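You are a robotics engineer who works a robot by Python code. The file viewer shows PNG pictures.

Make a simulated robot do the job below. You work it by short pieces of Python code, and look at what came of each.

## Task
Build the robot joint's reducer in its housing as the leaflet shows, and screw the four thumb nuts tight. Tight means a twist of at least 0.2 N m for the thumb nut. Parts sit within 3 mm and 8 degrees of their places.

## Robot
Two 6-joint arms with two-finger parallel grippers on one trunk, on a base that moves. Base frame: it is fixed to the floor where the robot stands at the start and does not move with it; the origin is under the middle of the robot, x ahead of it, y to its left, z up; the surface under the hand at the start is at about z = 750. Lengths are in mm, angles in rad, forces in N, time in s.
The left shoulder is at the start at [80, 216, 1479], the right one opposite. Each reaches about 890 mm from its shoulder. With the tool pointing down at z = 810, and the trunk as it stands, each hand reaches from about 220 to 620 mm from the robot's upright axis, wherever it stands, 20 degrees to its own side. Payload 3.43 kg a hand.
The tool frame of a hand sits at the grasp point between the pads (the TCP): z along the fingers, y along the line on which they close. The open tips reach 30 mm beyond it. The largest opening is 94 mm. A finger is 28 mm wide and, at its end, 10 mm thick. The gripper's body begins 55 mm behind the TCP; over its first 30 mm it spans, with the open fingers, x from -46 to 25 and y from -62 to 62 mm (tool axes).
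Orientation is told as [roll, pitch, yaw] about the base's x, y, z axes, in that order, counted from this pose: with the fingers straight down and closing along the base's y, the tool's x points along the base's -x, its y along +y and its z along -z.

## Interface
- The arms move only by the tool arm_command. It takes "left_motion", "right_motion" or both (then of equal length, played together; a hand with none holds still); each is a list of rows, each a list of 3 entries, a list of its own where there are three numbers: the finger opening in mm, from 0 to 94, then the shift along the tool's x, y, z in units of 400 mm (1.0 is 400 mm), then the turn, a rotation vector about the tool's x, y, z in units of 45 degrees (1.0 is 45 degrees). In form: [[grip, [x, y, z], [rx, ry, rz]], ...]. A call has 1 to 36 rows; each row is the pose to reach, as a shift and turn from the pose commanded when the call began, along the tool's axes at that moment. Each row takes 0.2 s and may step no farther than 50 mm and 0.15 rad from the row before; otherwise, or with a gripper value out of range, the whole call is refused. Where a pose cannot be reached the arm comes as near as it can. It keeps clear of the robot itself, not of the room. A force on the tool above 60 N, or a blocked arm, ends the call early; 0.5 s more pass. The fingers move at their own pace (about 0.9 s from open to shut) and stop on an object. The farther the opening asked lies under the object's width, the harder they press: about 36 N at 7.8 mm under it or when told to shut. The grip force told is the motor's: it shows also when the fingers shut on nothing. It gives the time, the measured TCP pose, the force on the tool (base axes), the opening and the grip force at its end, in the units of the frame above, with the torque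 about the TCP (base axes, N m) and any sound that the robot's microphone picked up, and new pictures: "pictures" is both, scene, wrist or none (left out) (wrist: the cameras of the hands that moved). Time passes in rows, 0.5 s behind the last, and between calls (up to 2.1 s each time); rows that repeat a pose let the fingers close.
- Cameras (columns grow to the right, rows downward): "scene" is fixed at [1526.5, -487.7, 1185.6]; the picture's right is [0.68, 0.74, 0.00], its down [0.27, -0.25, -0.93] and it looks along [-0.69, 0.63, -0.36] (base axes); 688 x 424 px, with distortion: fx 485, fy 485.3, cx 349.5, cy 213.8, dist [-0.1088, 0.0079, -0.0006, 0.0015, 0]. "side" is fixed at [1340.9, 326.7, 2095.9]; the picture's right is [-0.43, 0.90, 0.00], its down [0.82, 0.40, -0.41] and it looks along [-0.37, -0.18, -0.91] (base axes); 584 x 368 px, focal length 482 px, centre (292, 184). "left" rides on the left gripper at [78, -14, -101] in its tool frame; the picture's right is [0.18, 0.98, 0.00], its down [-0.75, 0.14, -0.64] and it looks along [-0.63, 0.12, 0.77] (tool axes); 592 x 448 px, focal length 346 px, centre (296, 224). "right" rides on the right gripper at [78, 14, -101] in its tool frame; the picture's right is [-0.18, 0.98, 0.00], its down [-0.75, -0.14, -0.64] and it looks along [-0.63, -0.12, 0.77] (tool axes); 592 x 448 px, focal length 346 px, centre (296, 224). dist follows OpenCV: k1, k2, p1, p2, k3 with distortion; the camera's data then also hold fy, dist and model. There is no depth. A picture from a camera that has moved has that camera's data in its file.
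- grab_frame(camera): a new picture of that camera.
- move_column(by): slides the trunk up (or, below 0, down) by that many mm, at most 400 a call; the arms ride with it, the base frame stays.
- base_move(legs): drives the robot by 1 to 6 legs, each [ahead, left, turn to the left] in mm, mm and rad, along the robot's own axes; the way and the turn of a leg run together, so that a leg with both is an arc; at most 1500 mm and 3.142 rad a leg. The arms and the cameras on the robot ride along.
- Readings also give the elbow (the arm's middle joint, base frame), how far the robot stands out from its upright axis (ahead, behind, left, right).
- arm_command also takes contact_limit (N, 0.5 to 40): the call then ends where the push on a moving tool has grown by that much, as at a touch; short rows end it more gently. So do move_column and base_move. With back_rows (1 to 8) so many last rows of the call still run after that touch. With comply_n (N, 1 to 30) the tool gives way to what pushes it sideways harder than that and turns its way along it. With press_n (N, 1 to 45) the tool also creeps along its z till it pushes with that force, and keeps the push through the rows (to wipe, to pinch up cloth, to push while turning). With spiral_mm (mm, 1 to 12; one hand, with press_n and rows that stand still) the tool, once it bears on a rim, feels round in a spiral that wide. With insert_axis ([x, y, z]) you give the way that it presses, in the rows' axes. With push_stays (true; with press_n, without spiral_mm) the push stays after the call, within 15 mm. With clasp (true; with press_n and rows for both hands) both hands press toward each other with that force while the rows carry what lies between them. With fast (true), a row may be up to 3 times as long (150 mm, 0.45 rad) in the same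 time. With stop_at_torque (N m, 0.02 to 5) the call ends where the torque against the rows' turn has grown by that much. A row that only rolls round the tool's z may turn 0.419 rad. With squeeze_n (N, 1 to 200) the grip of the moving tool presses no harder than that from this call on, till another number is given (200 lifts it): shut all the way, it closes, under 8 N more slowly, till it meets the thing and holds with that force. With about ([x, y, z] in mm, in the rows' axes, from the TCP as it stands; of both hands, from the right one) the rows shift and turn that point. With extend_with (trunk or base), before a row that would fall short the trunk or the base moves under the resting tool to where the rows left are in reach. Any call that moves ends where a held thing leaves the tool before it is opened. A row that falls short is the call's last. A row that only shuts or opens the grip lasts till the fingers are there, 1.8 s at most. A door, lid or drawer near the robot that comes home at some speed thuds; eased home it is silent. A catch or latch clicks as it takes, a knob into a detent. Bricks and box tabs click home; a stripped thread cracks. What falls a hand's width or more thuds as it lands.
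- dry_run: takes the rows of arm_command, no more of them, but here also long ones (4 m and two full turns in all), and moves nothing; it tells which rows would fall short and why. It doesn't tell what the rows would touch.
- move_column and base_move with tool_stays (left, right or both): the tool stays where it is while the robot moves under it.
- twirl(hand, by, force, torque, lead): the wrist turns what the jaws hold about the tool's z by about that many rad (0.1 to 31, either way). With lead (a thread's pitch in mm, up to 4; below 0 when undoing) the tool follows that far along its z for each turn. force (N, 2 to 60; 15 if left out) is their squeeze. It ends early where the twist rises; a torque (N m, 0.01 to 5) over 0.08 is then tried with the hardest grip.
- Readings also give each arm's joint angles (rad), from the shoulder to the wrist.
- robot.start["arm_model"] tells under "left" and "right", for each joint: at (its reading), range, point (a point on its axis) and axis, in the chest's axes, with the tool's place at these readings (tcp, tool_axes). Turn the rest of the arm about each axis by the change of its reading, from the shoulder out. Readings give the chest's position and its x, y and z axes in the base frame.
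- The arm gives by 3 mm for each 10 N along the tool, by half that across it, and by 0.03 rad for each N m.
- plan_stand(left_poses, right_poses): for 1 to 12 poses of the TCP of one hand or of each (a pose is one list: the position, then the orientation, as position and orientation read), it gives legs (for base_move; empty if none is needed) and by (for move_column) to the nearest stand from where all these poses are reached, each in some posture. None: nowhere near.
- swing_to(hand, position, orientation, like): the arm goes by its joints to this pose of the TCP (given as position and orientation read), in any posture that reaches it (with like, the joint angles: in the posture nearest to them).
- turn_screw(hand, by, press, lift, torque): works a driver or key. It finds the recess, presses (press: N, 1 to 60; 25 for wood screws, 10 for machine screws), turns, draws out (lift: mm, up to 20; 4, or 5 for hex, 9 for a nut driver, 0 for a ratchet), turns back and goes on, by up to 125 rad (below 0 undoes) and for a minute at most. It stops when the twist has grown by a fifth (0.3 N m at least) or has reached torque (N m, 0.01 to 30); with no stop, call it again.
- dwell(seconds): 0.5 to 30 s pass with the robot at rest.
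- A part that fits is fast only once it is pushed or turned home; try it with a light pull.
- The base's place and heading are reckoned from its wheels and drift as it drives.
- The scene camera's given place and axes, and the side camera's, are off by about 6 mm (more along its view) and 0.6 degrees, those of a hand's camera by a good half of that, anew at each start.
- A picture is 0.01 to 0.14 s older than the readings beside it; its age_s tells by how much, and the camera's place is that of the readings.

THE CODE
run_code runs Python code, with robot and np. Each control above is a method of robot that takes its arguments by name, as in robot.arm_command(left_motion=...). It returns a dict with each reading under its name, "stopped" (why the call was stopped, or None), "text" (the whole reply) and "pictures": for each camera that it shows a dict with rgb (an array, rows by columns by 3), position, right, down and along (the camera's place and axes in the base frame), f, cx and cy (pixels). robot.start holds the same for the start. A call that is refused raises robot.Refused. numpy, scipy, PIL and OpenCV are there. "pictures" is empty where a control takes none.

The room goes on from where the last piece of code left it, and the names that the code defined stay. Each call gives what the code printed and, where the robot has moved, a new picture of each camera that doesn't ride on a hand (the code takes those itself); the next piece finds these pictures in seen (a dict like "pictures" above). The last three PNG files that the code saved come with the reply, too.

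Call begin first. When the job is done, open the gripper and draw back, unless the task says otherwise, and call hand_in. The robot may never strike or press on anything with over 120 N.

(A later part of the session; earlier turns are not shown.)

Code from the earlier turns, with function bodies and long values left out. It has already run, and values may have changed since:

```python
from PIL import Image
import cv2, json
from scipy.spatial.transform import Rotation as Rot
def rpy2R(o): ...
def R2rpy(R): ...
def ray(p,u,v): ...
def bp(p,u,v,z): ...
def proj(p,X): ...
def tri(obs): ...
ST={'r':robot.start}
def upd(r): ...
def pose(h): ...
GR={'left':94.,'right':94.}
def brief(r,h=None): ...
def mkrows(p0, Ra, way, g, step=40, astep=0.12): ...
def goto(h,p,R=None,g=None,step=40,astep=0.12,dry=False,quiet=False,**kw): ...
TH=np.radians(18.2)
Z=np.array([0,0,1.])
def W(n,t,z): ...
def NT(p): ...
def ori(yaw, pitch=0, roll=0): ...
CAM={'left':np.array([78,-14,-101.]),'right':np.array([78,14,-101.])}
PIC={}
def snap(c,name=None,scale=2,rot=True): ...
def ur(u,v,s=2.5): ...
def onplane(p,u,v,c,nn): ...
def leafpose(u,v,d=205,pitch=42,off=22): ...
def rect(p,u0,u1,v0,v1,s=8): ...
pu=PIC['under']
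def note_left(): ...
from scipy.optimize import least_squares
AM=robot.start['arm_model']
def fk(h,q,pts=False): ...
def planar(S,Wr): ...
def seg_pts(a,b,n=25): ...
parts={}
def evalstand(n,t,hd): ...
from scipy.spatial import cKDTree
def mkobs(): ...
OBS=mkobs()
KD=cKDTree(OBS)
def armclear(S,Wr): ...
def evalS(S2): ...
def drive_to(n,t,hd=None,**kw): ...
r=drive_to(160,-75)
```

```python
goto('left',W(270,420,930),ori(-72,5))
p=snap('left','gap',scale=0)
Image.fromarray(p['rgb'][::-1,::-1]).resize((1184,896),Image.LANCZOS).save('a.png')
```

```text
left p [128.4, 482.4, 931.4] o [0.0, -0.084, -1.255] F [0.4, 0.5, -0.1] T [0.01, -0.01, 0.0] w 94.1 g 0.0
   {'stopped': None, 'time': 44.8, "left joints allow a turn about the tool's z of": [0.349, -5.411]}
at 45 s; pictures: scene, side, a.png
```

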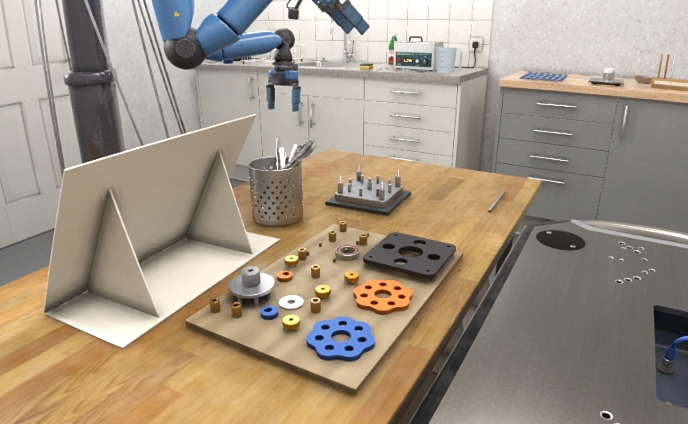

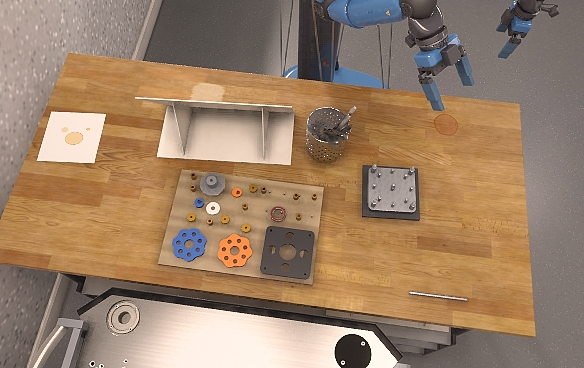

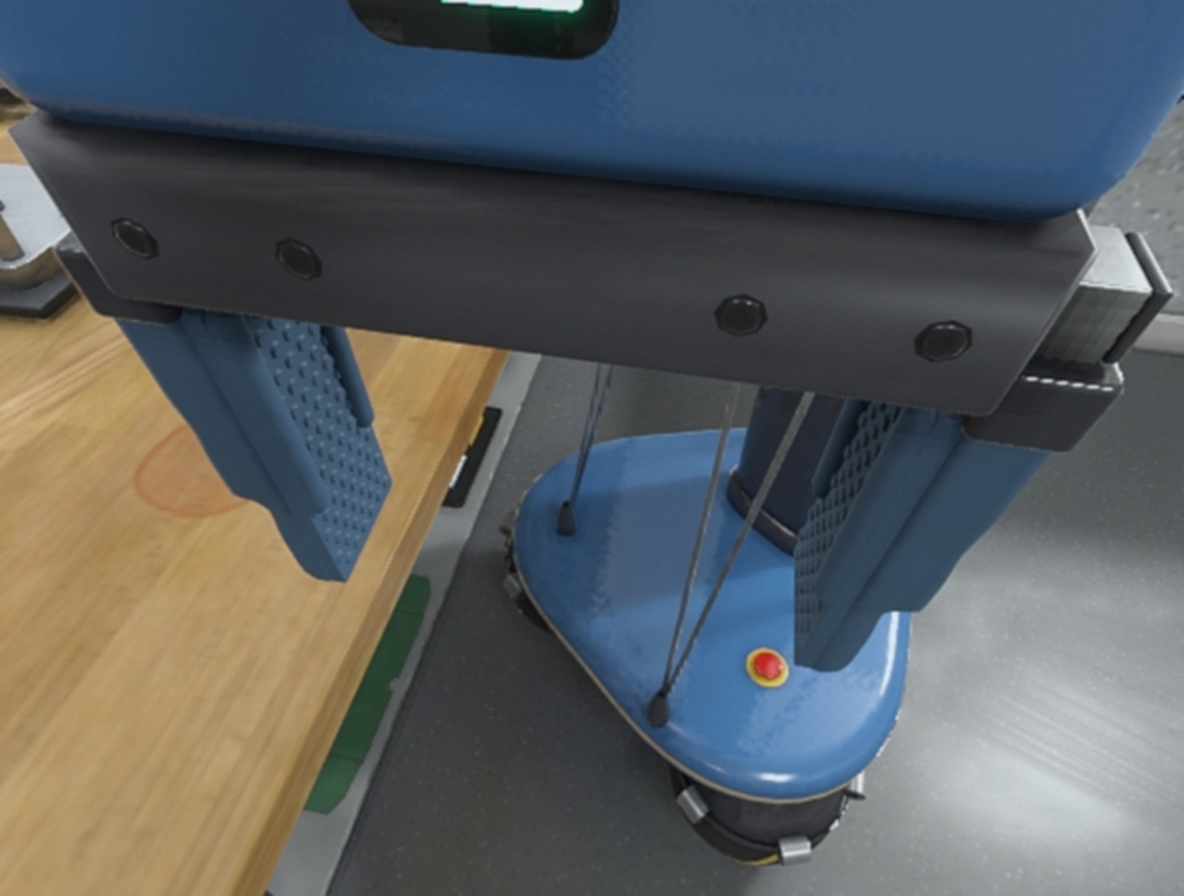

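```python
p=PIC['gap']
for z in (0,60,100,150,250): print(z,'wheel',NT(bp(p,*ur(503,560,2),z)),NT(bp(p,*ur(500,530,2),z)),'shelf',NT(bp(p,*ur(465,565,2),z)))
print('anchor',NT(bp(p,*ur(566,515,2),320)),'edge',NT(bp(p,*ur(490,352,2),750)),NT(bp(p,*ur(235,890,2),750)))
print(NT(tri([(pu,*ur(985,775,2)),(pu,*ur(985,775,2))])[0]) if 0 else '')
for z in (30,60,100): print(NT(bp(pu,*ur(600,779,2),z)))
```

```text
0 wheel [ 527.811 -187.606    0.   ] [ 551.536 -251.662    0.   ] shelf [ 590.868 -164.101    0.   ]
60 wheel [ 511.914 -147.219   60.   ] [ 534.249 -207.525   60.   ] shelf [ 571.278 -125.092   60.   ]
100 wheel [ 501.315 -120.295  100.   ] [ 522.724 -178.1    100.   ] shelf [558.217 -99.085 100.   ]
150 wheel [488.067 -86.64  150.   ] [ 508.319 -141.319  150.   ] shelf [541.892 -66.577 150.   ]
250 wheel [461.571 -19.33  250.   ] [479.507 -67.757 250.   ] shelf [509.242  -1.561 250.   ]
anchor [381.937 -56.845 320.   ] edge [381.155 162.434 750.   ] [381.254 465.85  750.   ]

[ 592.477 -374.048   30.   ]
[ 578.791 -374.91    60.   ]
[ 560.543 -376.06   100.   ]
at 45 s; pictures: none, as the robot has not moved
```

```python
r=drive_to(205,-75,contact_limit=10)
p=snap('left','gap',scale=0)
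Image.fromarray(p['rgb'][::-1,::-1]).resize((1184,896),Image.LANCZOS).save('a.png')
def shoulder(h='right'):
    r=ST['r'];return np.array(r['chest position'])+np.array(r['chest axes']).T@np.array(AM[h]['point'][1])
print(NT(shoulder()))
goto('right',W(720,120,900),ori(35,0),dry=True)
```

```text
None [212.2, -4.2, 1.161] [ 202.874  -72.281 1496.6  ] None
[ 417.203 -155.576 1496.674]
every row is in reach
at 47 s; pictures: scene, side, a.png
```

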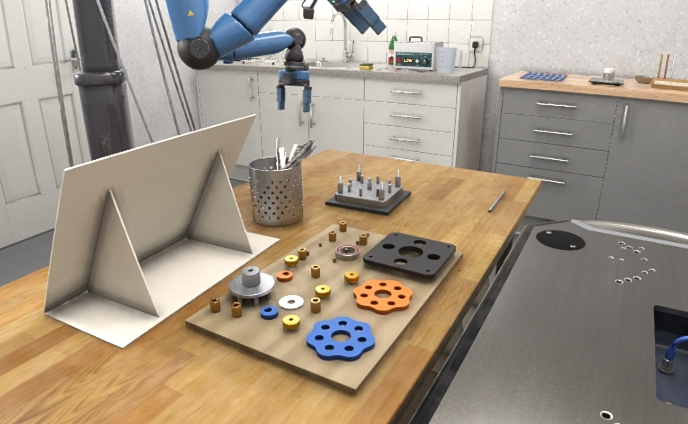

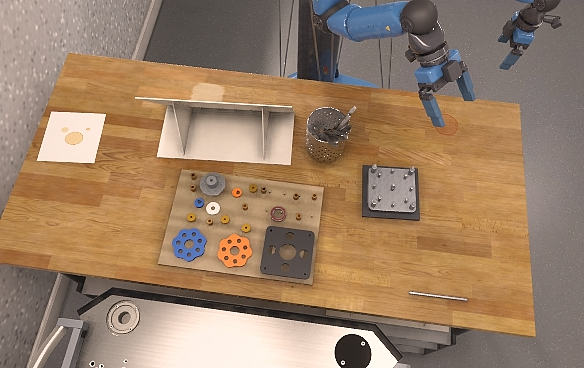

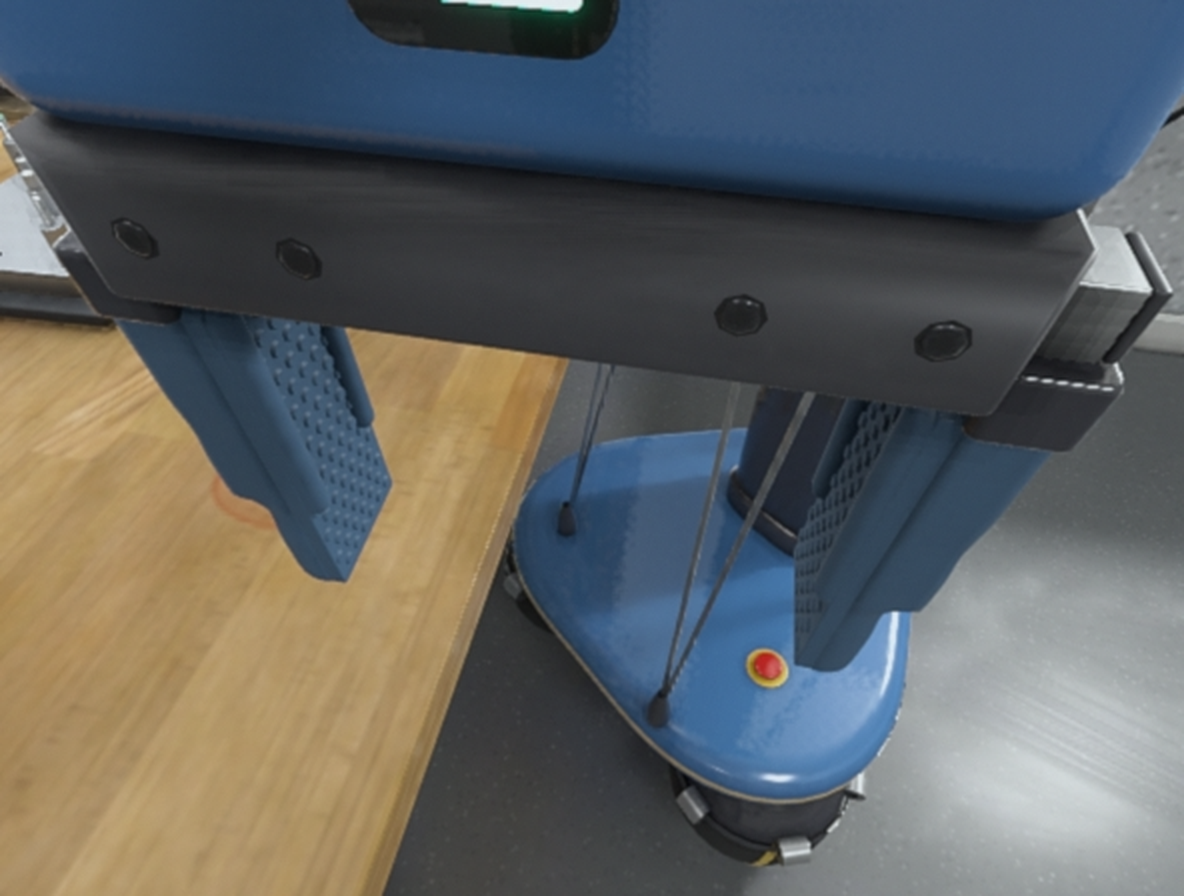

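```python
def fkpose(h,r=None):
    r=r or ST['r'];p,R=fk(h,r[h+'_joint angles']);C=np.array(r['chest axes']).T
    R=C@R;U,_,Vt=np.linalg.svd(R)
    return np.array(r['chest position'])+C@p,U@Vt
CMD={}
def resync(h): CMD[h]=fkpose(h)
resync('left');resync('right')
HIST=[]
def path(h,way,g=None,step=40,astep=0.12,hold=0,dry=False,quiet=False,**kw):
    p0,Ra=CMD[h]
    if g is not None and not dry: GR[h]=g
    w=[];Rl=Ra
    for p,R in way:
        Rl=Rl if R is None else R;w.append((np.array(p,float),Rl))
    rows=mkrows(p0,Ra,w,GR[h],step,astep);rows+= [rows[-1]]*hold
    assert len(rows)<=36,len(rows)
    if dry:
        r=robot.dry_run(**{h+'_motion':rows});print(r['text']);return r
    r=upd(robot.arm_command(**{h+'_motion':rows},**kw))
    pf,Rf=fkpose(h);err=pf-w[-1][0];ae=Rot.from_matrix(Rf@w[-1][1].T).as_rotvec()
    if r['stopped'] or 'press_n' in kw or 'comply_n' in kw or np.linalg.norm(err)>7 or np.linalg.norm(ae)>0.04:
        resync(h)
        if not r['stopped'] and 'press_n' not in kw: print('!! off target',err,ae)
    else: CMD[h]=w[-1]
    HIST.append((h,w[-1],r))
    if not quiet or r['stopped']: show(r,h,err)
    return r
def show(r,h='right',err=None):
    pf,Rf=fkpose(h,r)
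    ex={k:v for k,v in r.items() if not k.startswith(('left_','right_','right j','left j')) and k not in('text','pictures','chest axes','stands out','trunk travel left (down, up)','robot x, y, heading','chest position','time') and v is not None}
    print(h,'NT',NT(pf).round(1),'rpy',np.degrees(R2rpy(Rf)).round(1),'err',None if err is None else NT(err).round(1),'F',NT(r.get(h+'_mean force',r[h+'_contact_force'])).round(1),'Tq',r[h+'_wrist_torque'],'w',r[h+'_width'],'g',r[h+'_grasp_force'],'chest',r['chest position'][2],ex)
def goto(h,p,R=None,**kw): return path(h,[(p,R)],**kw)
def snap(c,name=None):
    p=robot.grab_frame(camera=c)['pictures'][c]
    if c in CAM: p['tcp']=pose(c);p['fk']=fkpose(c);p['cmd']=CMD[c];p['r']={k:v for k,v in ST['r'].items() if k!='pictures'};p['h']=c
    if name: PIC[name]=p
    return p
def view(p,fn='a',box=None,s=None):
    # shown turned by 180 deg; box in turned coordinates (x0,y0,x1,y1)
    im=p['rgb'][::-1,::-1] if p['rgb'].shape[1]==592 else p['rgb']
    if box: im=im[box[1]:box[3],box[0]:box[2]]
    s=s or 2
    Image.fromarray(np.ascontiguousarray(im)).resize((int(im.shape[1]*s),int(im.shape[0]*s)),Image.BICUBIC).save(fn+'.png')
goto('right',W(750,130,1000),ori(30,10))
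goto('right',W(745,110,860),ori(30,0),hold=2)
p=snap('right','h0');view(p,'a',s=2.5)
print(p['tcp'][0],p['fk'][0],p['cmd'][0],p['position'],p['fk'][0]+p['fk'][1]@CAM['right'])
```

```text
right NT [ 751.1  130.4 1000.7] rpy [  0.  -10.2  29.8] err [1.1 0.4 0.7] F [ 0.1  0.8 -0.3] Tq [-0.01, -0.02, 0.02] w 94.1 g 0.2 chest 1496.6 {}
right NT [746. 111. 863.] rpy [-0.1 -0.2 30.1] err [1. 1. 3.] F [ 0.   0.2 -0.3] Tq [0.0, 0.0, 0.01] w 94.1 g 0.1 chest 1496.8 {}
[673.  338.  863.7] [674.002 338.394 862.969] [673.372 337.186 860.   ] [598.4 312.6 964.3] [599.129 311.371 963.69 ]
at 51 s; pictures: scene, side, a.png
```

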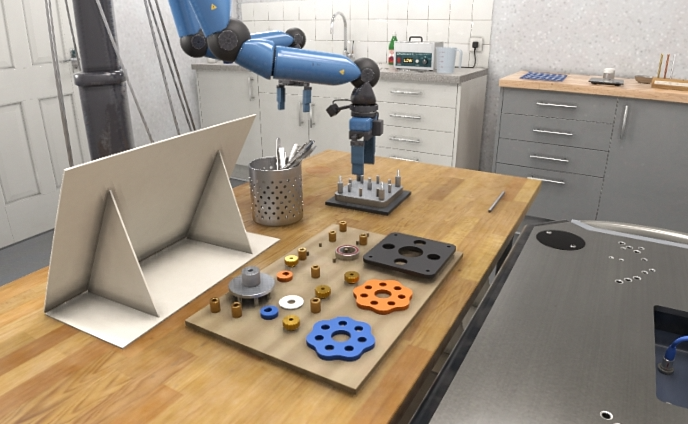

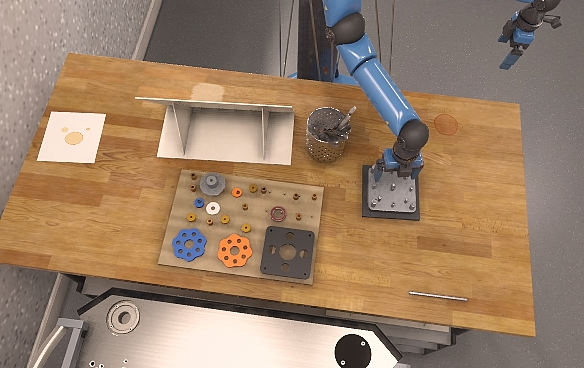

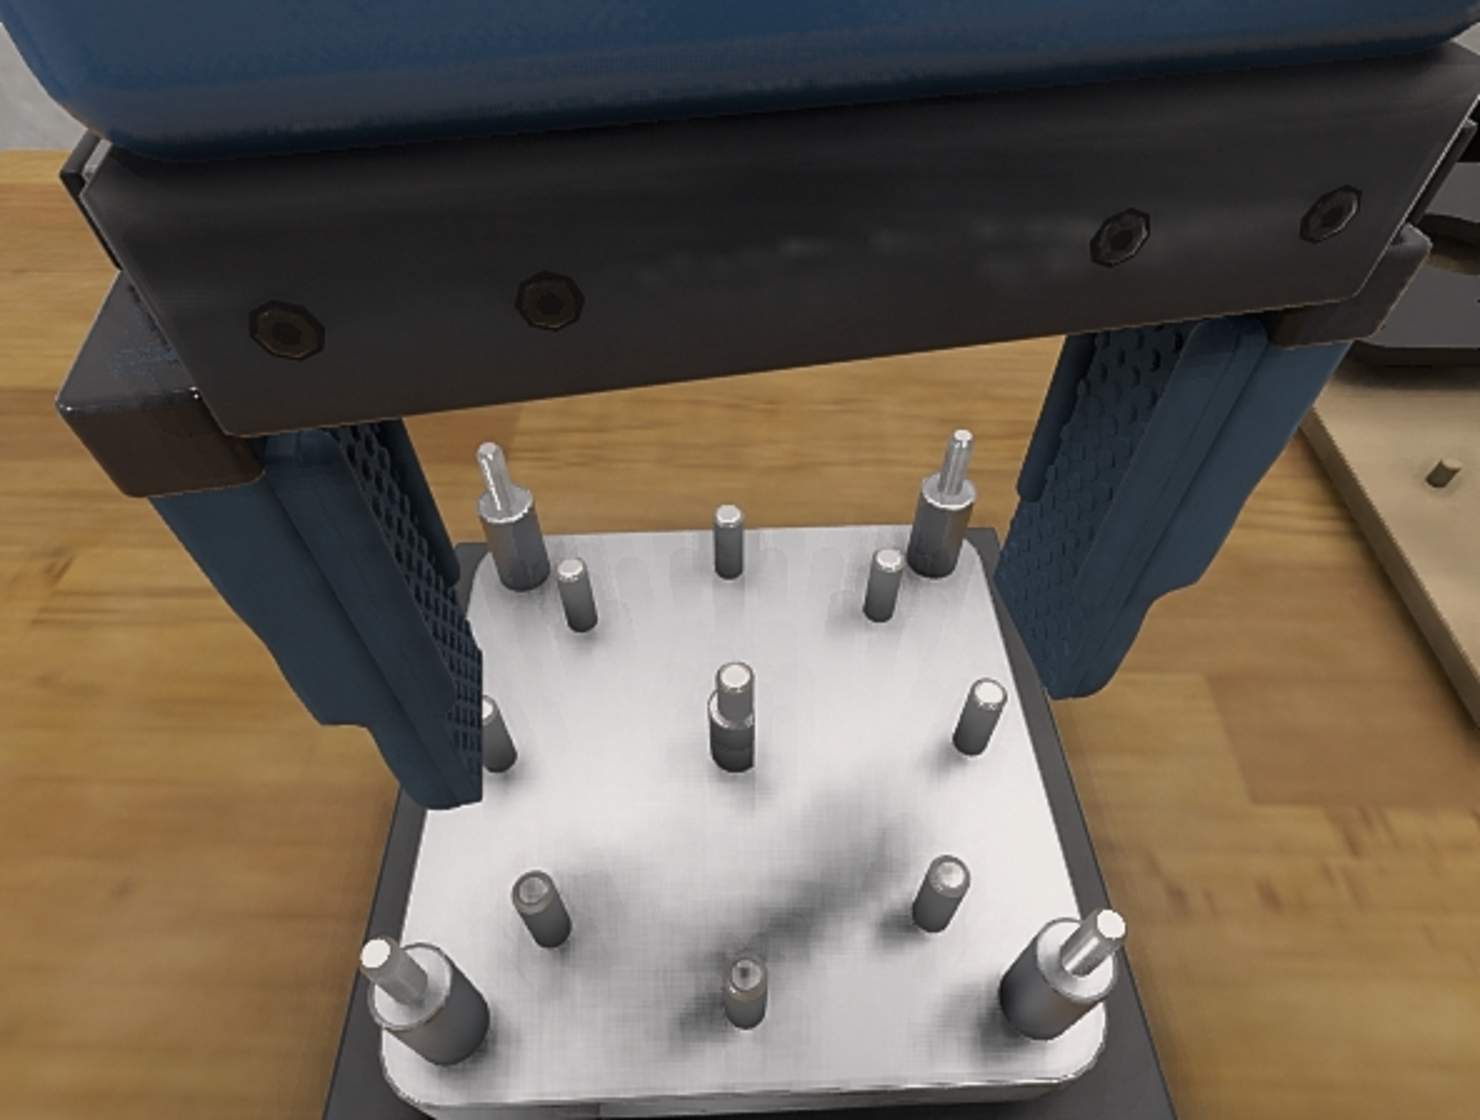

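```python
views=[(745,110,900,30),(750,105,880,-25),(750,108,880,-70),(750,108,920,-20),(750,108,880,75),(750,108,880,120),(750,108,880,165),(750,108,880,205),(750,108,930,120)]
ims=[]
for i,(n,t,z,y) in enumerate(views):
    goto('right',W(n,t,z),ori(y),hold=2)
    p=snap('right',f'h{i+1}');ims.append(p['rgb'][::-1,::-1][130:448,120:480])
Image.fromarray(np.vstack([np.hstack(ims[i*3:i*3+3]) for i in range(3)])).resize((1620,1431),Image.BICUBIC).save('a.png')
goto('right',W(750,108,930),ori(40),hold=2)
```

```text
right NT [744.8 111.  899.7] rpy [-0.1 -0.1 30.1] err [-0.2  1.  -0.3] F [-0.1  0.2  0.5] Tq [-0.03, -0.01, 0.01] w 94.1 g 0.2 chest 1496.8 {}
right NT [753.4 106.6 881.2] rpy [  0.    0.1 -24.9] err [3.4 1.6 1.2] F [-0.1 -0.1  0.2] Tq [-0.01, -0.02, -0.01] w 94.1 g 0.1 chest 1496.8 {}
right NT [751.7 108.3 881.2] rpy [ -0.1   0.1 -70. ] err [1.7 0.3 1.2] F [0.1 0.2 0. ] Tq [-0.03, -0.03, 0.0] w 94.1 g 0.1 chest 1496.8 {}
right NT [750.8 109.5 920.3] rpy [  0.1   0.1 -19.8] err [0.8 1.5 0.3] F [-0.  -0.2  0.2] Tq [-0.01, 0.05, -0.04] w 94.1 g 0.1 chest 1496.8 {}
right NT [751.  110.  880.8] rpy [ 0.1  0.1 75. ] err [1.  2.  0.8] F [ 0.2  0.3 -0.1] Tq [-0.03, 0.02, -0.01] w 94.1 g 0.2 chest 1496.8 {}
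right NT [751.2 108.9 880.3] rpy [ -0.   -0.2 120.1] err [1.2 0.9 0.3] F [0.1 0.1 0. ] Tq [-0.03, -0.01, 0.03] w 94.1 g 0.1 chest 1496.8 {}
right NT [750.2 109.7 880.6] rpy [  0.1  -0.1 165. ] err [0.2 1.7 0.6] F [-0.   0.2  0. ] Tq [0.01, 0.04, -0.01] w 94.1 g 0.0 chest 1496.8 {}
right NT [751.  107.9 881.1] rpy [  -0.2   -0.  -154.7] err [ 1.  -0.1  1.1] F [-0.4  0.3 -0.4] Tq [-0.01, 0.02, -0.03] w 94.1 g 0.1 chest 1496.8 {}
right NT [750.6 108.  930.9] rpy [ -0.   -0.  120.1] err [ 0.6 -0.   0.9] F [-0.2 -0.1  0.3] Tq [0.03, -0.01, 0.02] w 94.1 g 0.0 chest 1496.8 {}
right NT [751.5 109.6 930.8] rpy [-0.1  0.1 40.1] err [1.5 1.6 0.8] F [ 0.5 -0.  -0.3] Tq [-0.01, -0.02, 0.03] w 94.1 g 0.0 chest 1496.8 {}
at 74 s; pictures: scene, side, a.png
```

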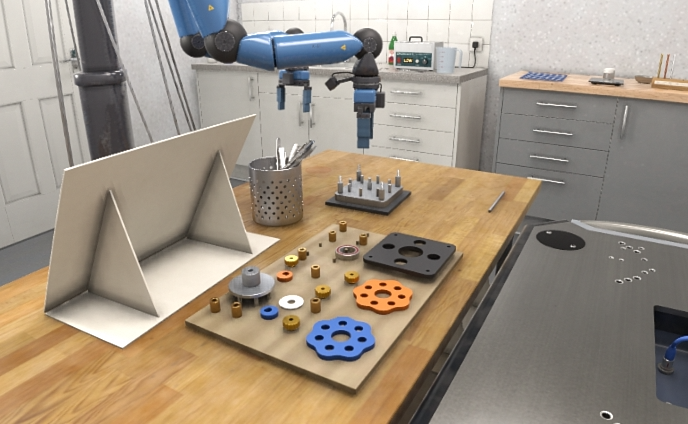

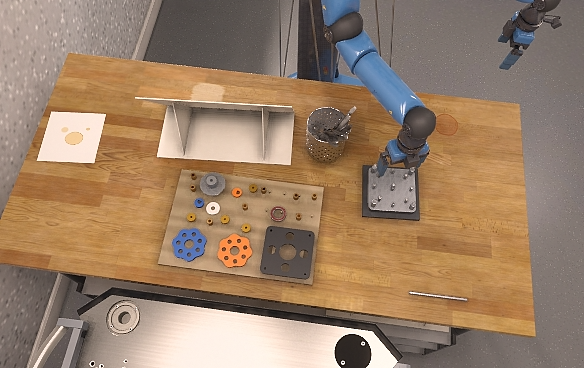

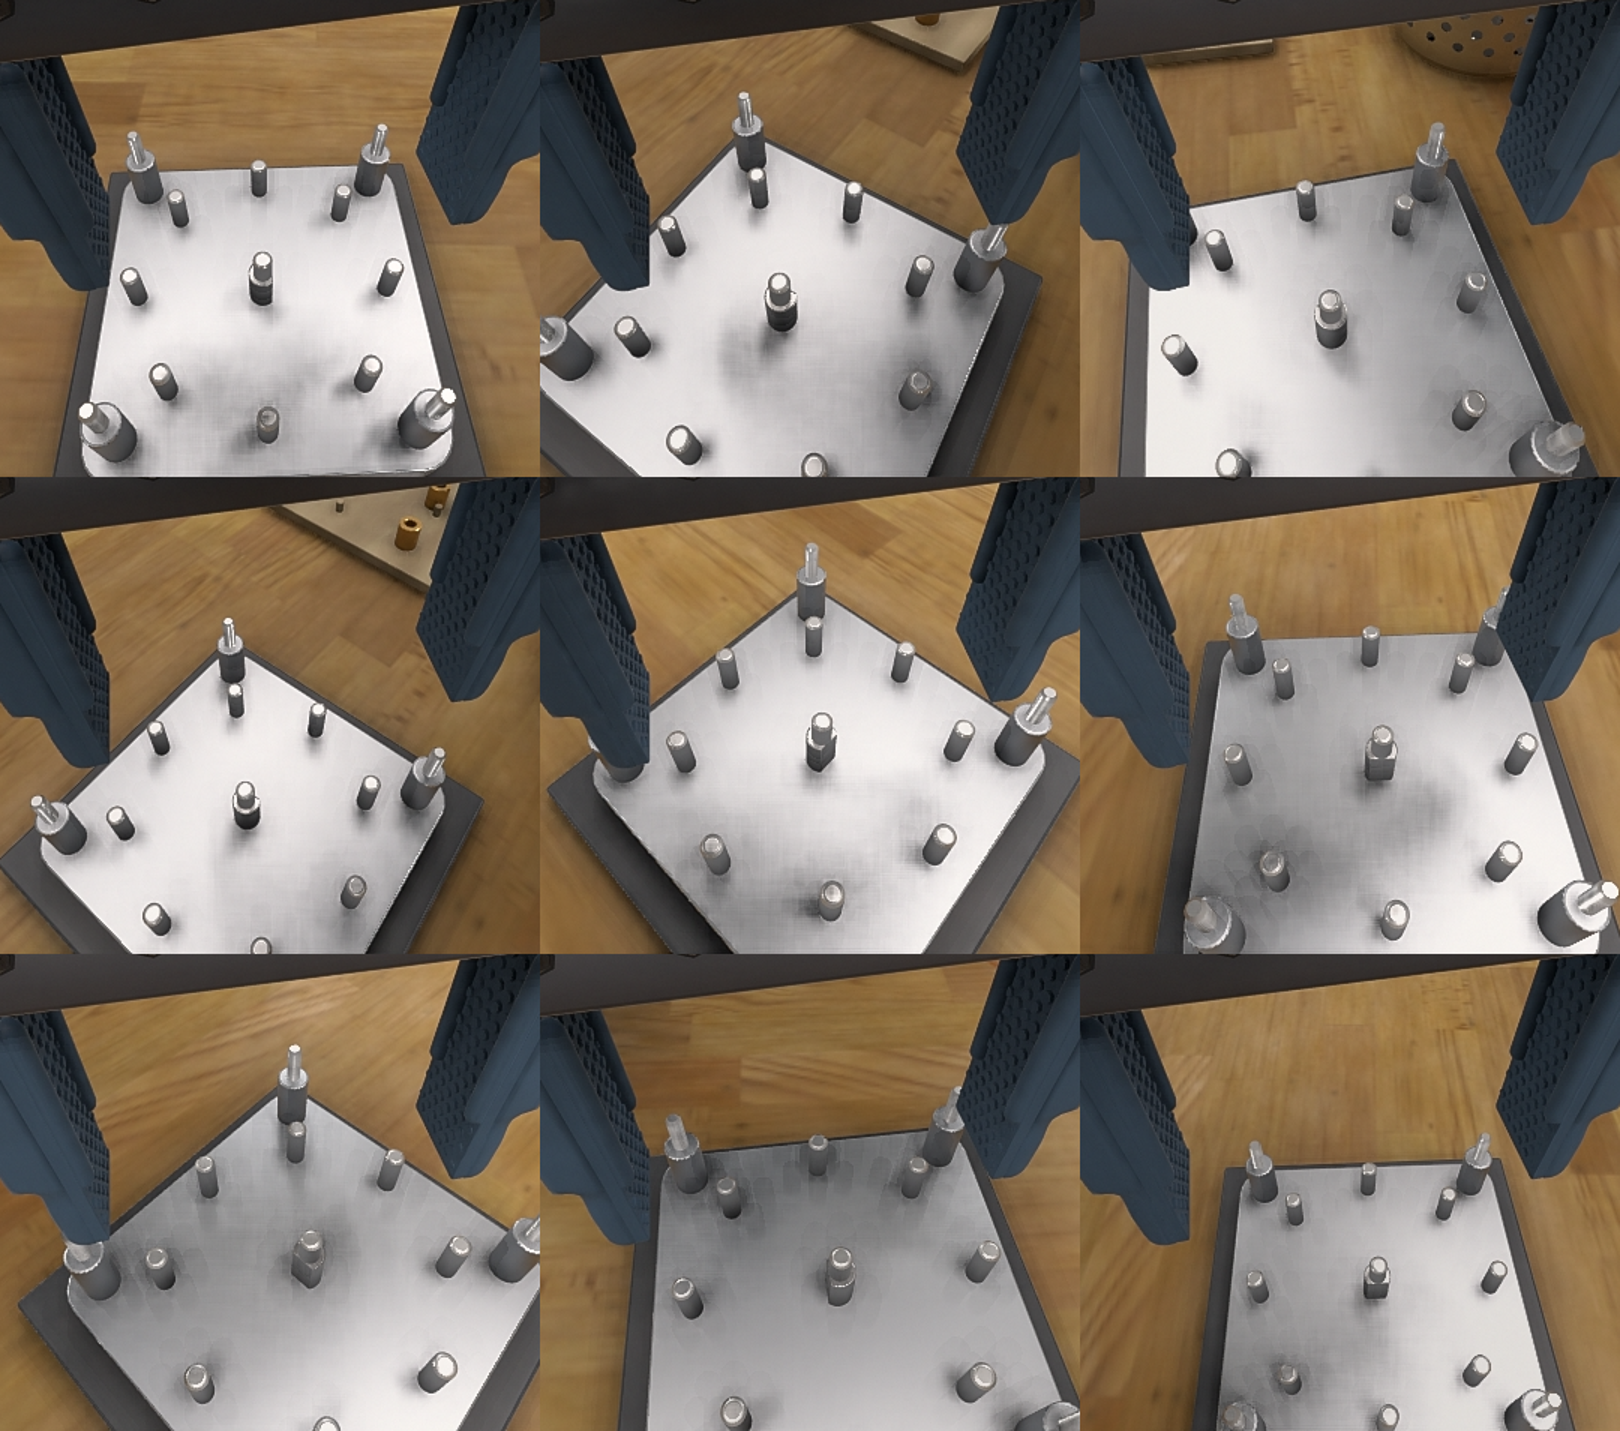

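```python
def mt(u,v,col,row): return 592-(120+(u-540*col)/1.5),448-(130+(v-477*row)/1.5)
h0,h1,h6,h8=PIC['h0'],PIC['h1'],PIC['h6'],PIC['h8']
obs={'p0':[(h0,*ur(728,513)),(h1,*mt(258,165,0,0)),(h6,*mt(1526,742,2,1))],
'p1':[(h0,*ur(571,567)),(h1,*mt(176,196,0,0)),(h6,*mt(1465,660,2,1))],
'p2':[(h1,*mt(130,275,0,0)),(h6,*mt(1371,632,2,1))],
'p3':[(h0,*ur(533,888)),(h1,*mt(161,372,0,0)),(h6,*mt(1281,665,2,1))],
'p4':[(h0,*ur(746,972)),(h1,*mt(268,416,0,0)),(h6,*mt(1234,752,2,1))],
'p5':[(h0,*ur(949,872)),(h1,*mt(371,363,0,0)),(h6,*mt(1270,861,2,1))],
'p6':[(h0,*ur(987,690)),(h1,*mt(393,264,0,0)),(h6,*mt(1396,912,2,1))],
'p7':[(h0,*ur(887,558)),(h1,*mt(343,190,0,0)),(h6,*mt(1509,852,2,1))],
'sh':[(h0,*ur(735,677)),(h1,*mt(262,260,0,0)),(h6,*mt(1382,734,2,1))],
's3':[(h0,*ur(377,953)),(h1,*mt(88,411,0,0)),(h6,*mt(1235,599,2,1))],
's7':[(h0,*ur(962,436)),(h1,*mt(382,128,0,0)),(h6,*mt(1606,892,2,1))],
's5':[(h0,*ur(1106,924)),(h1,*mt(447,397,0,0)),(h6,*mt(1196,908,2,1))]}
XS={}
for k,o in obs.items():
    X,e=tri(o);XS[k]=X;print(k,NT(X).round(1),np.round(e,1))
cc=np.mean([XS[f'p{i}'] for i in range(8)],0)
for k,X in XS.items(): d=X-cc;print(k,round(np.hypot(*d[:2]),1),round(np.degrees(np.arctan2(d[1],d[0])),1))
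view(h0,'a',box=(250,230,340,330),s=10);view(h6,'b',box=(280,200,360,300),s=10);view(h0,'c',box=(340,320,470,448),s=8)
```

```text
p0 [815.7 117.  807.1] [1.7 1.8 3.5]
p1 [798.3 153.8 805.8] [1.7 2.1 3.8]
p2 [759.8 167.5 807.2] [3.1 3.1]
p3 [722.3 149.4 806.3] [1.7 2.2 3.9]
p4 [708.9 110.7 806.5] [1.9 2.1 3.9]
p5 [726.5  74.  807.4] [1.8 1.8 3.6]
p6 [765.7  60.7 807.1] [1.8 1.8 3.6]
p7 [802.3  78.4 806.8] [1.8 2.1 3.8]
sh [762.2 114.  815.8] [1.9 2.1 4. ]
s3 [704.4 165.6 828.1] [1.6 2.2 3.8]
s7 [819.5  62.5 830.3] [1.4 1.9 3.3]
s5 [710.9  56.2 828.5] [1.6 2.4 4. ]
p0 53.3 21.5
p1 53.6 66.3
p2 53.7 111.0
p3 53.5 156.8
p4 53.6 -158.4
p5 53.7 -113.8
p6 53.3 -68.3
p7 53.4 -23.5
sh 0.3 -172.6
s3 77.7 156.6
s7 76.8 -23.9
s5 77.4 -113.6
at 74 s; pictures: a.png, b.png, c.png
```

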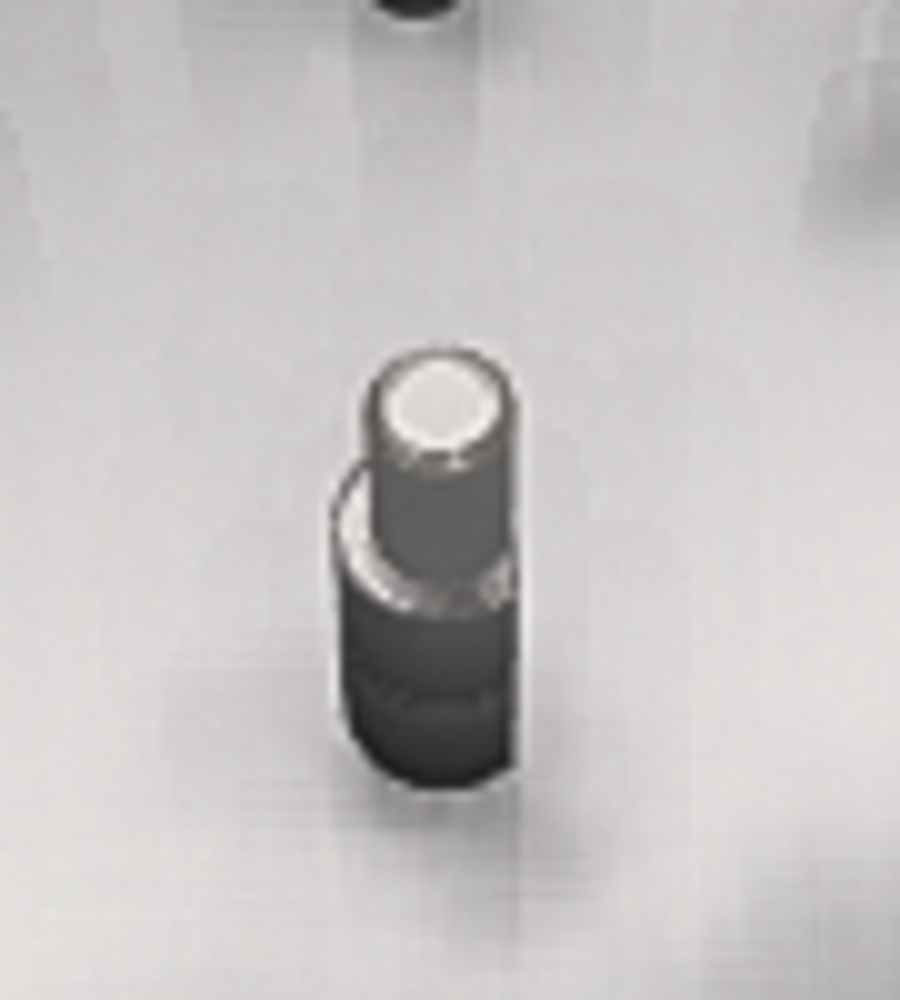

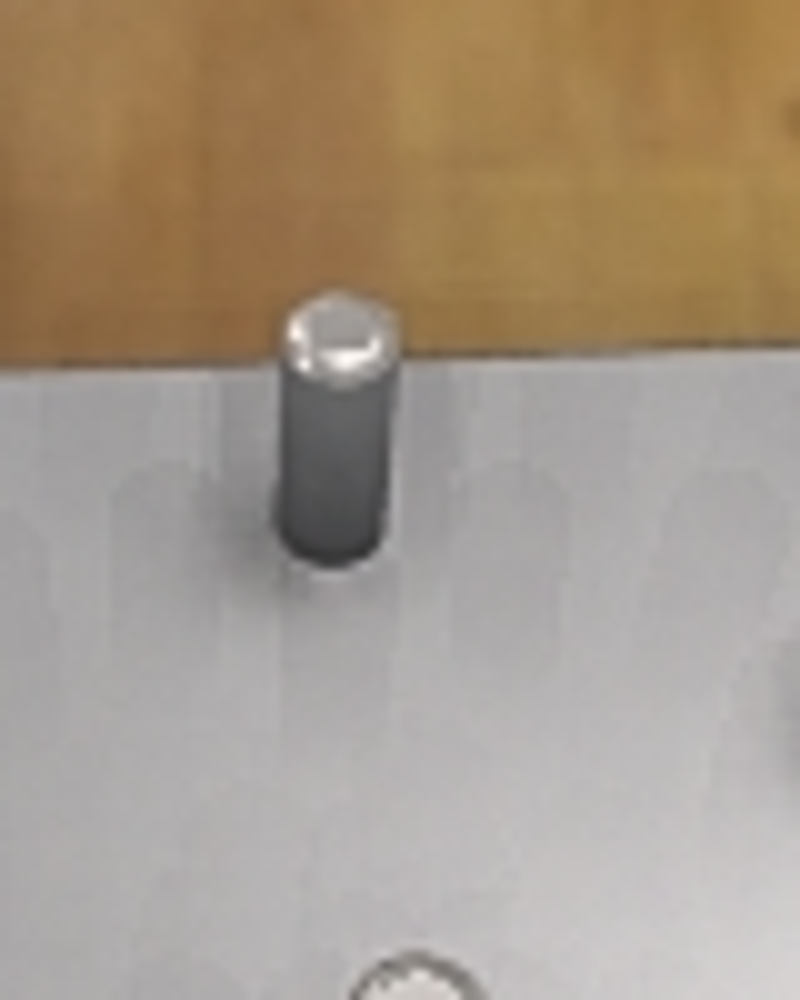

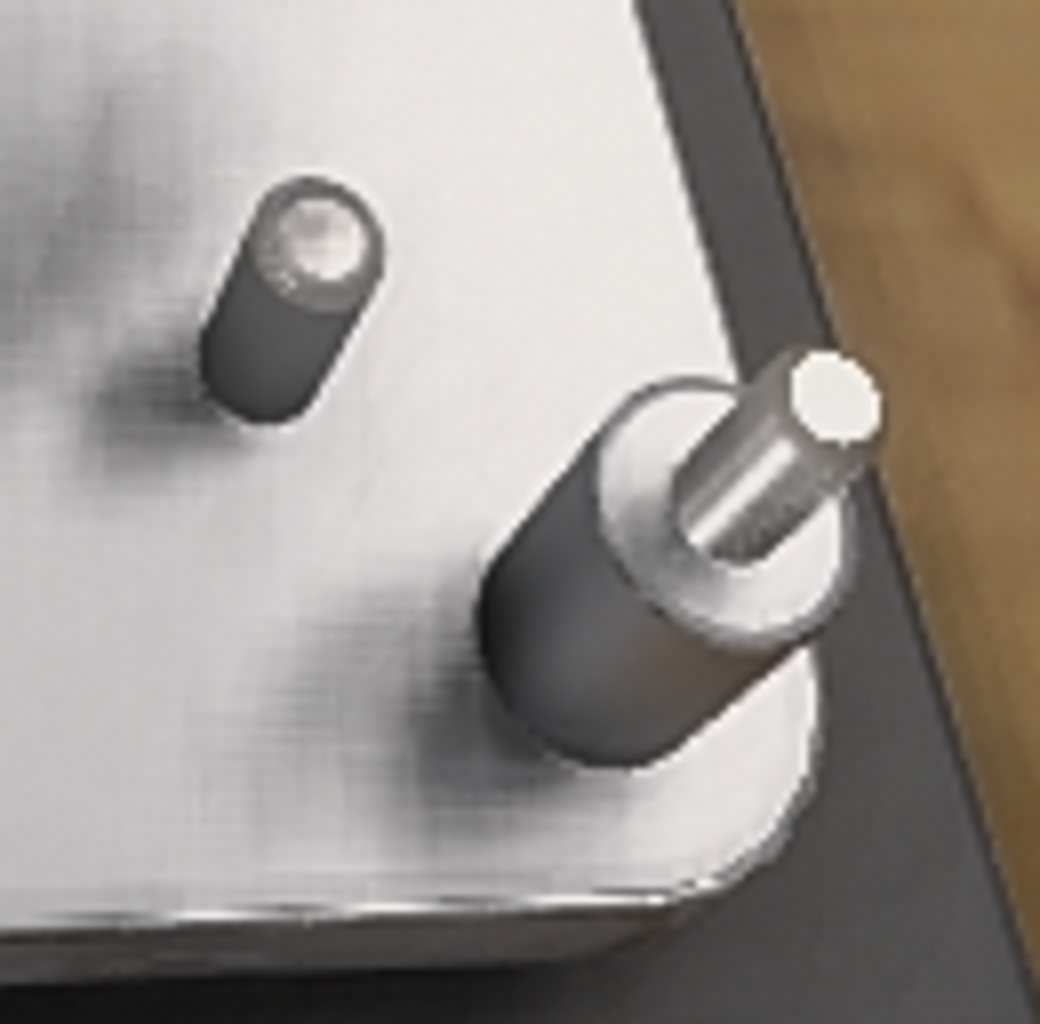

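```python
from scipy.ndimage import map_coordinates, gaussian_filter
def ortho(M): U,_,Vt=np.linalg.svd(M);return U@Vt
HE={'right':(np.array([78,14,-101.]),ortho(np.array([[-.18,.98,0],[-.75,-.14,-.64],[-.63,-.12,.77]]).T)),
    'left':(np.array([78,-14,-101.]),ortho(np.array([[.18,.98,0],[-.75,.14,-.64],[-.63,.12,.77]]).T))}
F0=346.4
def camof(p,tool=None):
    tp,R=tool or p['fk'];t,Rc=HE[p['h']];return tp+R@t,R@Rc
def pj(cam,X):
    Y=(np.asarray(X)-cam[0])@cam[1];return np.stack([296+F0*Y[...,0]/Y[...,2],224+F0*Y[...,1]/Y[...,2]],-1)
def bpc(cam,u,v,z):
    d=cam[1]@np.array([(u-296)/F0,(v-224)/F0,1]);return cam[0]+d*(z-cam[0][2])/d[2]
def rv2R(v): return Rot.from_rotvec(v).as_matrix()
def Rz(deg): a=np.radians(deg);return np.array([[np.cos(a),-np.sin(a),0],[np.sin(a),np.cos(a),0],[0,0,1]])
def circ(c,r,z,a):
    return np.stack([c[0]+r*np.cos(a),c[1]+r*np.sin(a),np.full_like(a,z)],-1),np.stack([-np.sin(a),np.cos(a),0*a],-1)
def arc(C,c,r,z,side,n=9,span=75):
    a0=np.arctan2(C[1]-c[1],C[0]-c[0])+(0 if side=='near' else np.pi)
    return circ(c,r,z,a0+np.radians(np.linspace(-span,span,n)))
def sides(C,c,r,z0,z1,n=6):
    a0=np.arctan2(C[1]-c[1],C[0]-c[0]);d=np.hypot(C[1]-c[1],C[0]-c[0]);b=np.arccos(min(r/d,0.99));zs=np.linspace(z0,z1,n)
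    P=np.vstack([np.stack([np.full(n,c[0]+r*np.cos(a)),np.full(n,c[1]+r*np.sin(a)),zs],-1) for a in(a0+b,a0-b)])
    return P,np.tile(Z,(2*n,1))
def line(a,b,n):
    a=np.array(a,float);b=np.array(b,float);return seg_pts(a,b,n),np.tile((b-a)/np.linalg.norm(b-a),(n,1))
def cat(L): return np.vstack([l[0] for l in L]),np.vstack([l[1] for l in L])
def fimg(p):
    if 'fi' not in p: p['fi']=np.stack([gaussian_filter(p['rgb'][...,k].astype(np.float32),0.6) for k in range(3)],0)
    return p['fi']
def gripmask(p):
    # True where the gripper hides the scene
    if 'mask' not in p:
        im=cv2.GaussianBlur(p['rgb'],(0,0),1.2).astype(int);R_,G_,B_=im[...,0],im[...,1],im[...,2]
        m=(B_>R_*1.25+4)&(G_>R_*1.12+2)&(B_<G_*1.55)
        m=cv2.morphologyEx(m.astype(np.uint8),cv2.MORPH_OPEN,np.ones((5,5),np.uint8))
        m=cv2.morphologyEx(m,cv2.MORPH_CLOSE,np.ones((9,9),np.uint8))
        vv,uu=np.mgrid[:448,:592]
        m|=((vv>(272+(500-uu)*0.119) if p['h']=='right' else vv>238+(uu-100)*0.125)).astype(np.uint8)
        p['mask']=cv2.dilate(m,np.ones((5,5),np.uint8))>0
    return p['mask']
def measure(p,cam,P,Tn,w=3.,thr=4,usemask=True):
    q=pj(cam,P);t=pj(cam,P+0.05*Tn)-q;t/=np.linalg.norm(t,axis=1,keepdims=True)+1e-12;nr=np.stack([-t[:,1],t[:,0]],-1)
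    s=np.arange(-w-0.5,w+0.51,0.25);S=q[:,None]+s[None,:,None]*nr[:,None]
    I=np.stack([map_coordinates(ch,[S[...,1]-.5,S[...,0]-.5],order=1,mode='nearest') for ch in fimg(p)],-1)
    g=np.linalg.norm(I[:,4:]-I[:,:-4],axis=2)/np.sqrt(3);ss=s[2:-2]
    gw=g*np.exp(-0.5*(ss/(w*1.0))**2)
    loc=np.zeros_like(g,bool);loc[:,1:-1]=(g[:,1:-1]>=g[:,2:])&(g[:,1:-1]>g[:,:-2])
    k=np.argmax(gw*loc,1);ok=loc[np.arange(len(k)),k];k=np.clip(k,1,g.shape[1]-2);i=np.arange(len(k))
    a,b,c_=g[i,k-1],g[i,k],g[i,k+1];d=ss[k]+0.25*np.clip(0.5*(a-c_)/(a-2*b+c_-1e-9),-1,1)
    ok&=(b>thr)&(q[:,0]>4)&(q[:,0]<588)&(q[:,1]>4)&(q[:,1]<444)
    if usemask:
        qi=np.clip(q.astype(int),0,[591,447]);ok&=~gripmask(p)[qi[:,1],qi[:,0]]
    return q+d[:,None]*nr,nr,ok*np.minimum(1,b/15)
def efit(ps,fun,x0,ws=(5,3,2,1.5),prior=None,usemask=True,fs=0.35,thr=4):
    # fun(x)-> list of (cam,P,T) for each picture
    x=np.array(x0,float)
    for w in ws:
        M=[measure(p,*m,w=w,usemask=usemask,thr=thr) for p,m in zip(ps,fun(x))]
        def res(x):
            o=[(((pj(m[0],m[1])-q)*nr).sum(1)*wt) for m,(q,nr,wt) in zip(fun(x),M)]
            if prior: o.append(prior(x))
            return np.concatenate(o)
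        s=least_squares(res,x,loss='cauchy',f_scale=max(fs,w/5),x_scale='jac',max_nfev=25);x=s.x
    wt=np.concatenate([m[2] for m in M]);rr=s.fun[:len(wt)][wt>0]
    try: sd_=np.sqrt(np.diag(np.linalg.pinv(s.jac.T@s.jac)))*0.4
    except Exception: sd_=None
    return x,dict(n=len(rr),N=len(wt),med=round(float(np.median(np.abs(rr))),2) if len(rr) else None,inl=round(float(np.mean(np.abs(rr)<0.6)),2) if len(rr) else 0,sd=sd_)
def overlay(p,items,fn='a',box=None,s=4,save=True,margin=15):
    Q=[np.array([592,448])-pj(cam,P) for cam,P,*_ in items]
    if box is None:
        A=np.vstack(Q);box=(max(0,int(A[:,0].min())-margin),max(0,int(A[:,1].min())-margin),min(592,int(A[:,0].max())+margin),min(448,int(A[:,1].max())+margin))
    im=np.ascontiguousarray(p['rgb'][::-1,::-1][box[1]:box[3],box[0]:box[2]])
    if s is None: s=max(1,int(min(1300/im.shape[1],900/im.shape[0])))
    im=cv2.resize(im,None,fx=s,fy=s,interpolation=cv2.INTER_CUBIC)
    for q,col in zip(Q,[(255,0,0),(0,255,0),(0,255,255),(255,0,255),(255,255,0)]*5):
        for u,v in q: cv2.circle(im,(int(round((u-box[0])*s-.5)),int(round((v-box[1])*s-.5))),1 if s<5 else 2,col,-1)
    if save: Image.fromarray(im).save(fn+'.png')
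    return im
G=dict(Rp=53.5,rp=3.2,hp=19.,ch=1.,S=54.7,rq=7.,hq=27.,rs=2.5,hs=41.,r1=4.6,h1=19.,r2=3.2,h2=28.,a=66.)
def pinxy(i,g=None): g=g or G;return np.array([g['Rp']*np.cos(i*np.pi/4),g['Rp']*np.sin(i*np.pi/4)])
def postxy(i,g=None): g=g or G;return np.array([[1,1],[-1,1],[-1,-1],[1,-1]][i])*g['S']
def house_model(C,g=None,pins=range(8),shaft=True,plate=True,posts=True):
    g=g or G;L=[]
    for i in pins:
        c=pinxy(i,g);L+=[sides(C,c,g['rp'],2,g['hp']-3,5),arc(C,c,g['rp'],0,'near',5,55),arc(C,c,g['rp'],g['hp']-g['ch'],'far',5,55)]
    if posts:
      for i in range(4):
        c=postxy(i,g);L+=[sides(C,c,g['rq'],2,g['hq']-3,7),arc(C,c,g['rq'],0,'near',9),sides(C,c,g['rs'],g['hq']+5,g['hs']-2,4),arc(C,c,g['rs'],g['hs']-0.6,'far',3,40),arc(C,c,g['rq']-0.3,g['hq'],'near',7,65)]
    if shaft:
        c=np.zeros(2);L+=[sides(C,c,g['r2'],g['h1']+4,g['h2']-2,3),arc(C,c,g['r2'],g['h2']-g['ch'],'far',5,55)]
    if plate:
        a=g['a']
        for k in range(4):
            Rk=Rz(90*k);L.append(line(Rk@[a,-44,0],Rk@[a,44,0],16))
    return cat(L)
# rough bundle with the hand-picked points
def rough(x):
    t=HE['right'][0]+x[:3];Rc=HE['right'][1]@rv2R(x[3:6]);o=[]
    for k,ob in obs.items():
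        L=np.array([*pinxy(int(k[1]))*x[10],0]) if k[0]=='p' else (np.array([0,0,x[11]]) if k=='sh' else np.array([*postxy({'3':1,'5':2,'7':3}[k[1]])*x[13],x[12]]))
        X=x[6:9]+Rz(x[9])@L
        for p,u,v in ob: o.append(pj((p['fk'][0]+p['fk'][1]@t,p['fk'][1]@Rc),X)-[u,v])
    return np.concatenate(o+[x[:3]/4,x[3:6]/0.006])
s=least_squares(rough,[0,0,0,0,0,0,*cc,21.5,1,9,22,1]);print(s.x,np.abs(s.fun).max())
xr=s.x.copy();HE0=dict(HE)
HE['right']=(HE['right'][0]+xr[:3],HE['right'][1]@rv2R(xr[3:6]))
HO=xr[6:9]-[0,0,19];HY=xr[9]
def inH(cam): return Rz(-HY)@(cam[0]-HO),Rz(-HY)@cam[1]
for k,fn in zip(['h0','h3','h7'],'abc'):
    cm=inH(camof(PIC[k]));overlay(PIC[k],[(cm,*house_model(cm[0]))],fn,s=3)
```

```text
[ -1.765   2.673  -0.174  -0.001   0.006   0.004 686.471 347.52  808.896  21.698   0.982   8.912  21.783   0.983] 1.2015198484112943
at 74 s; pictures: a.png, b.png, c.png
```

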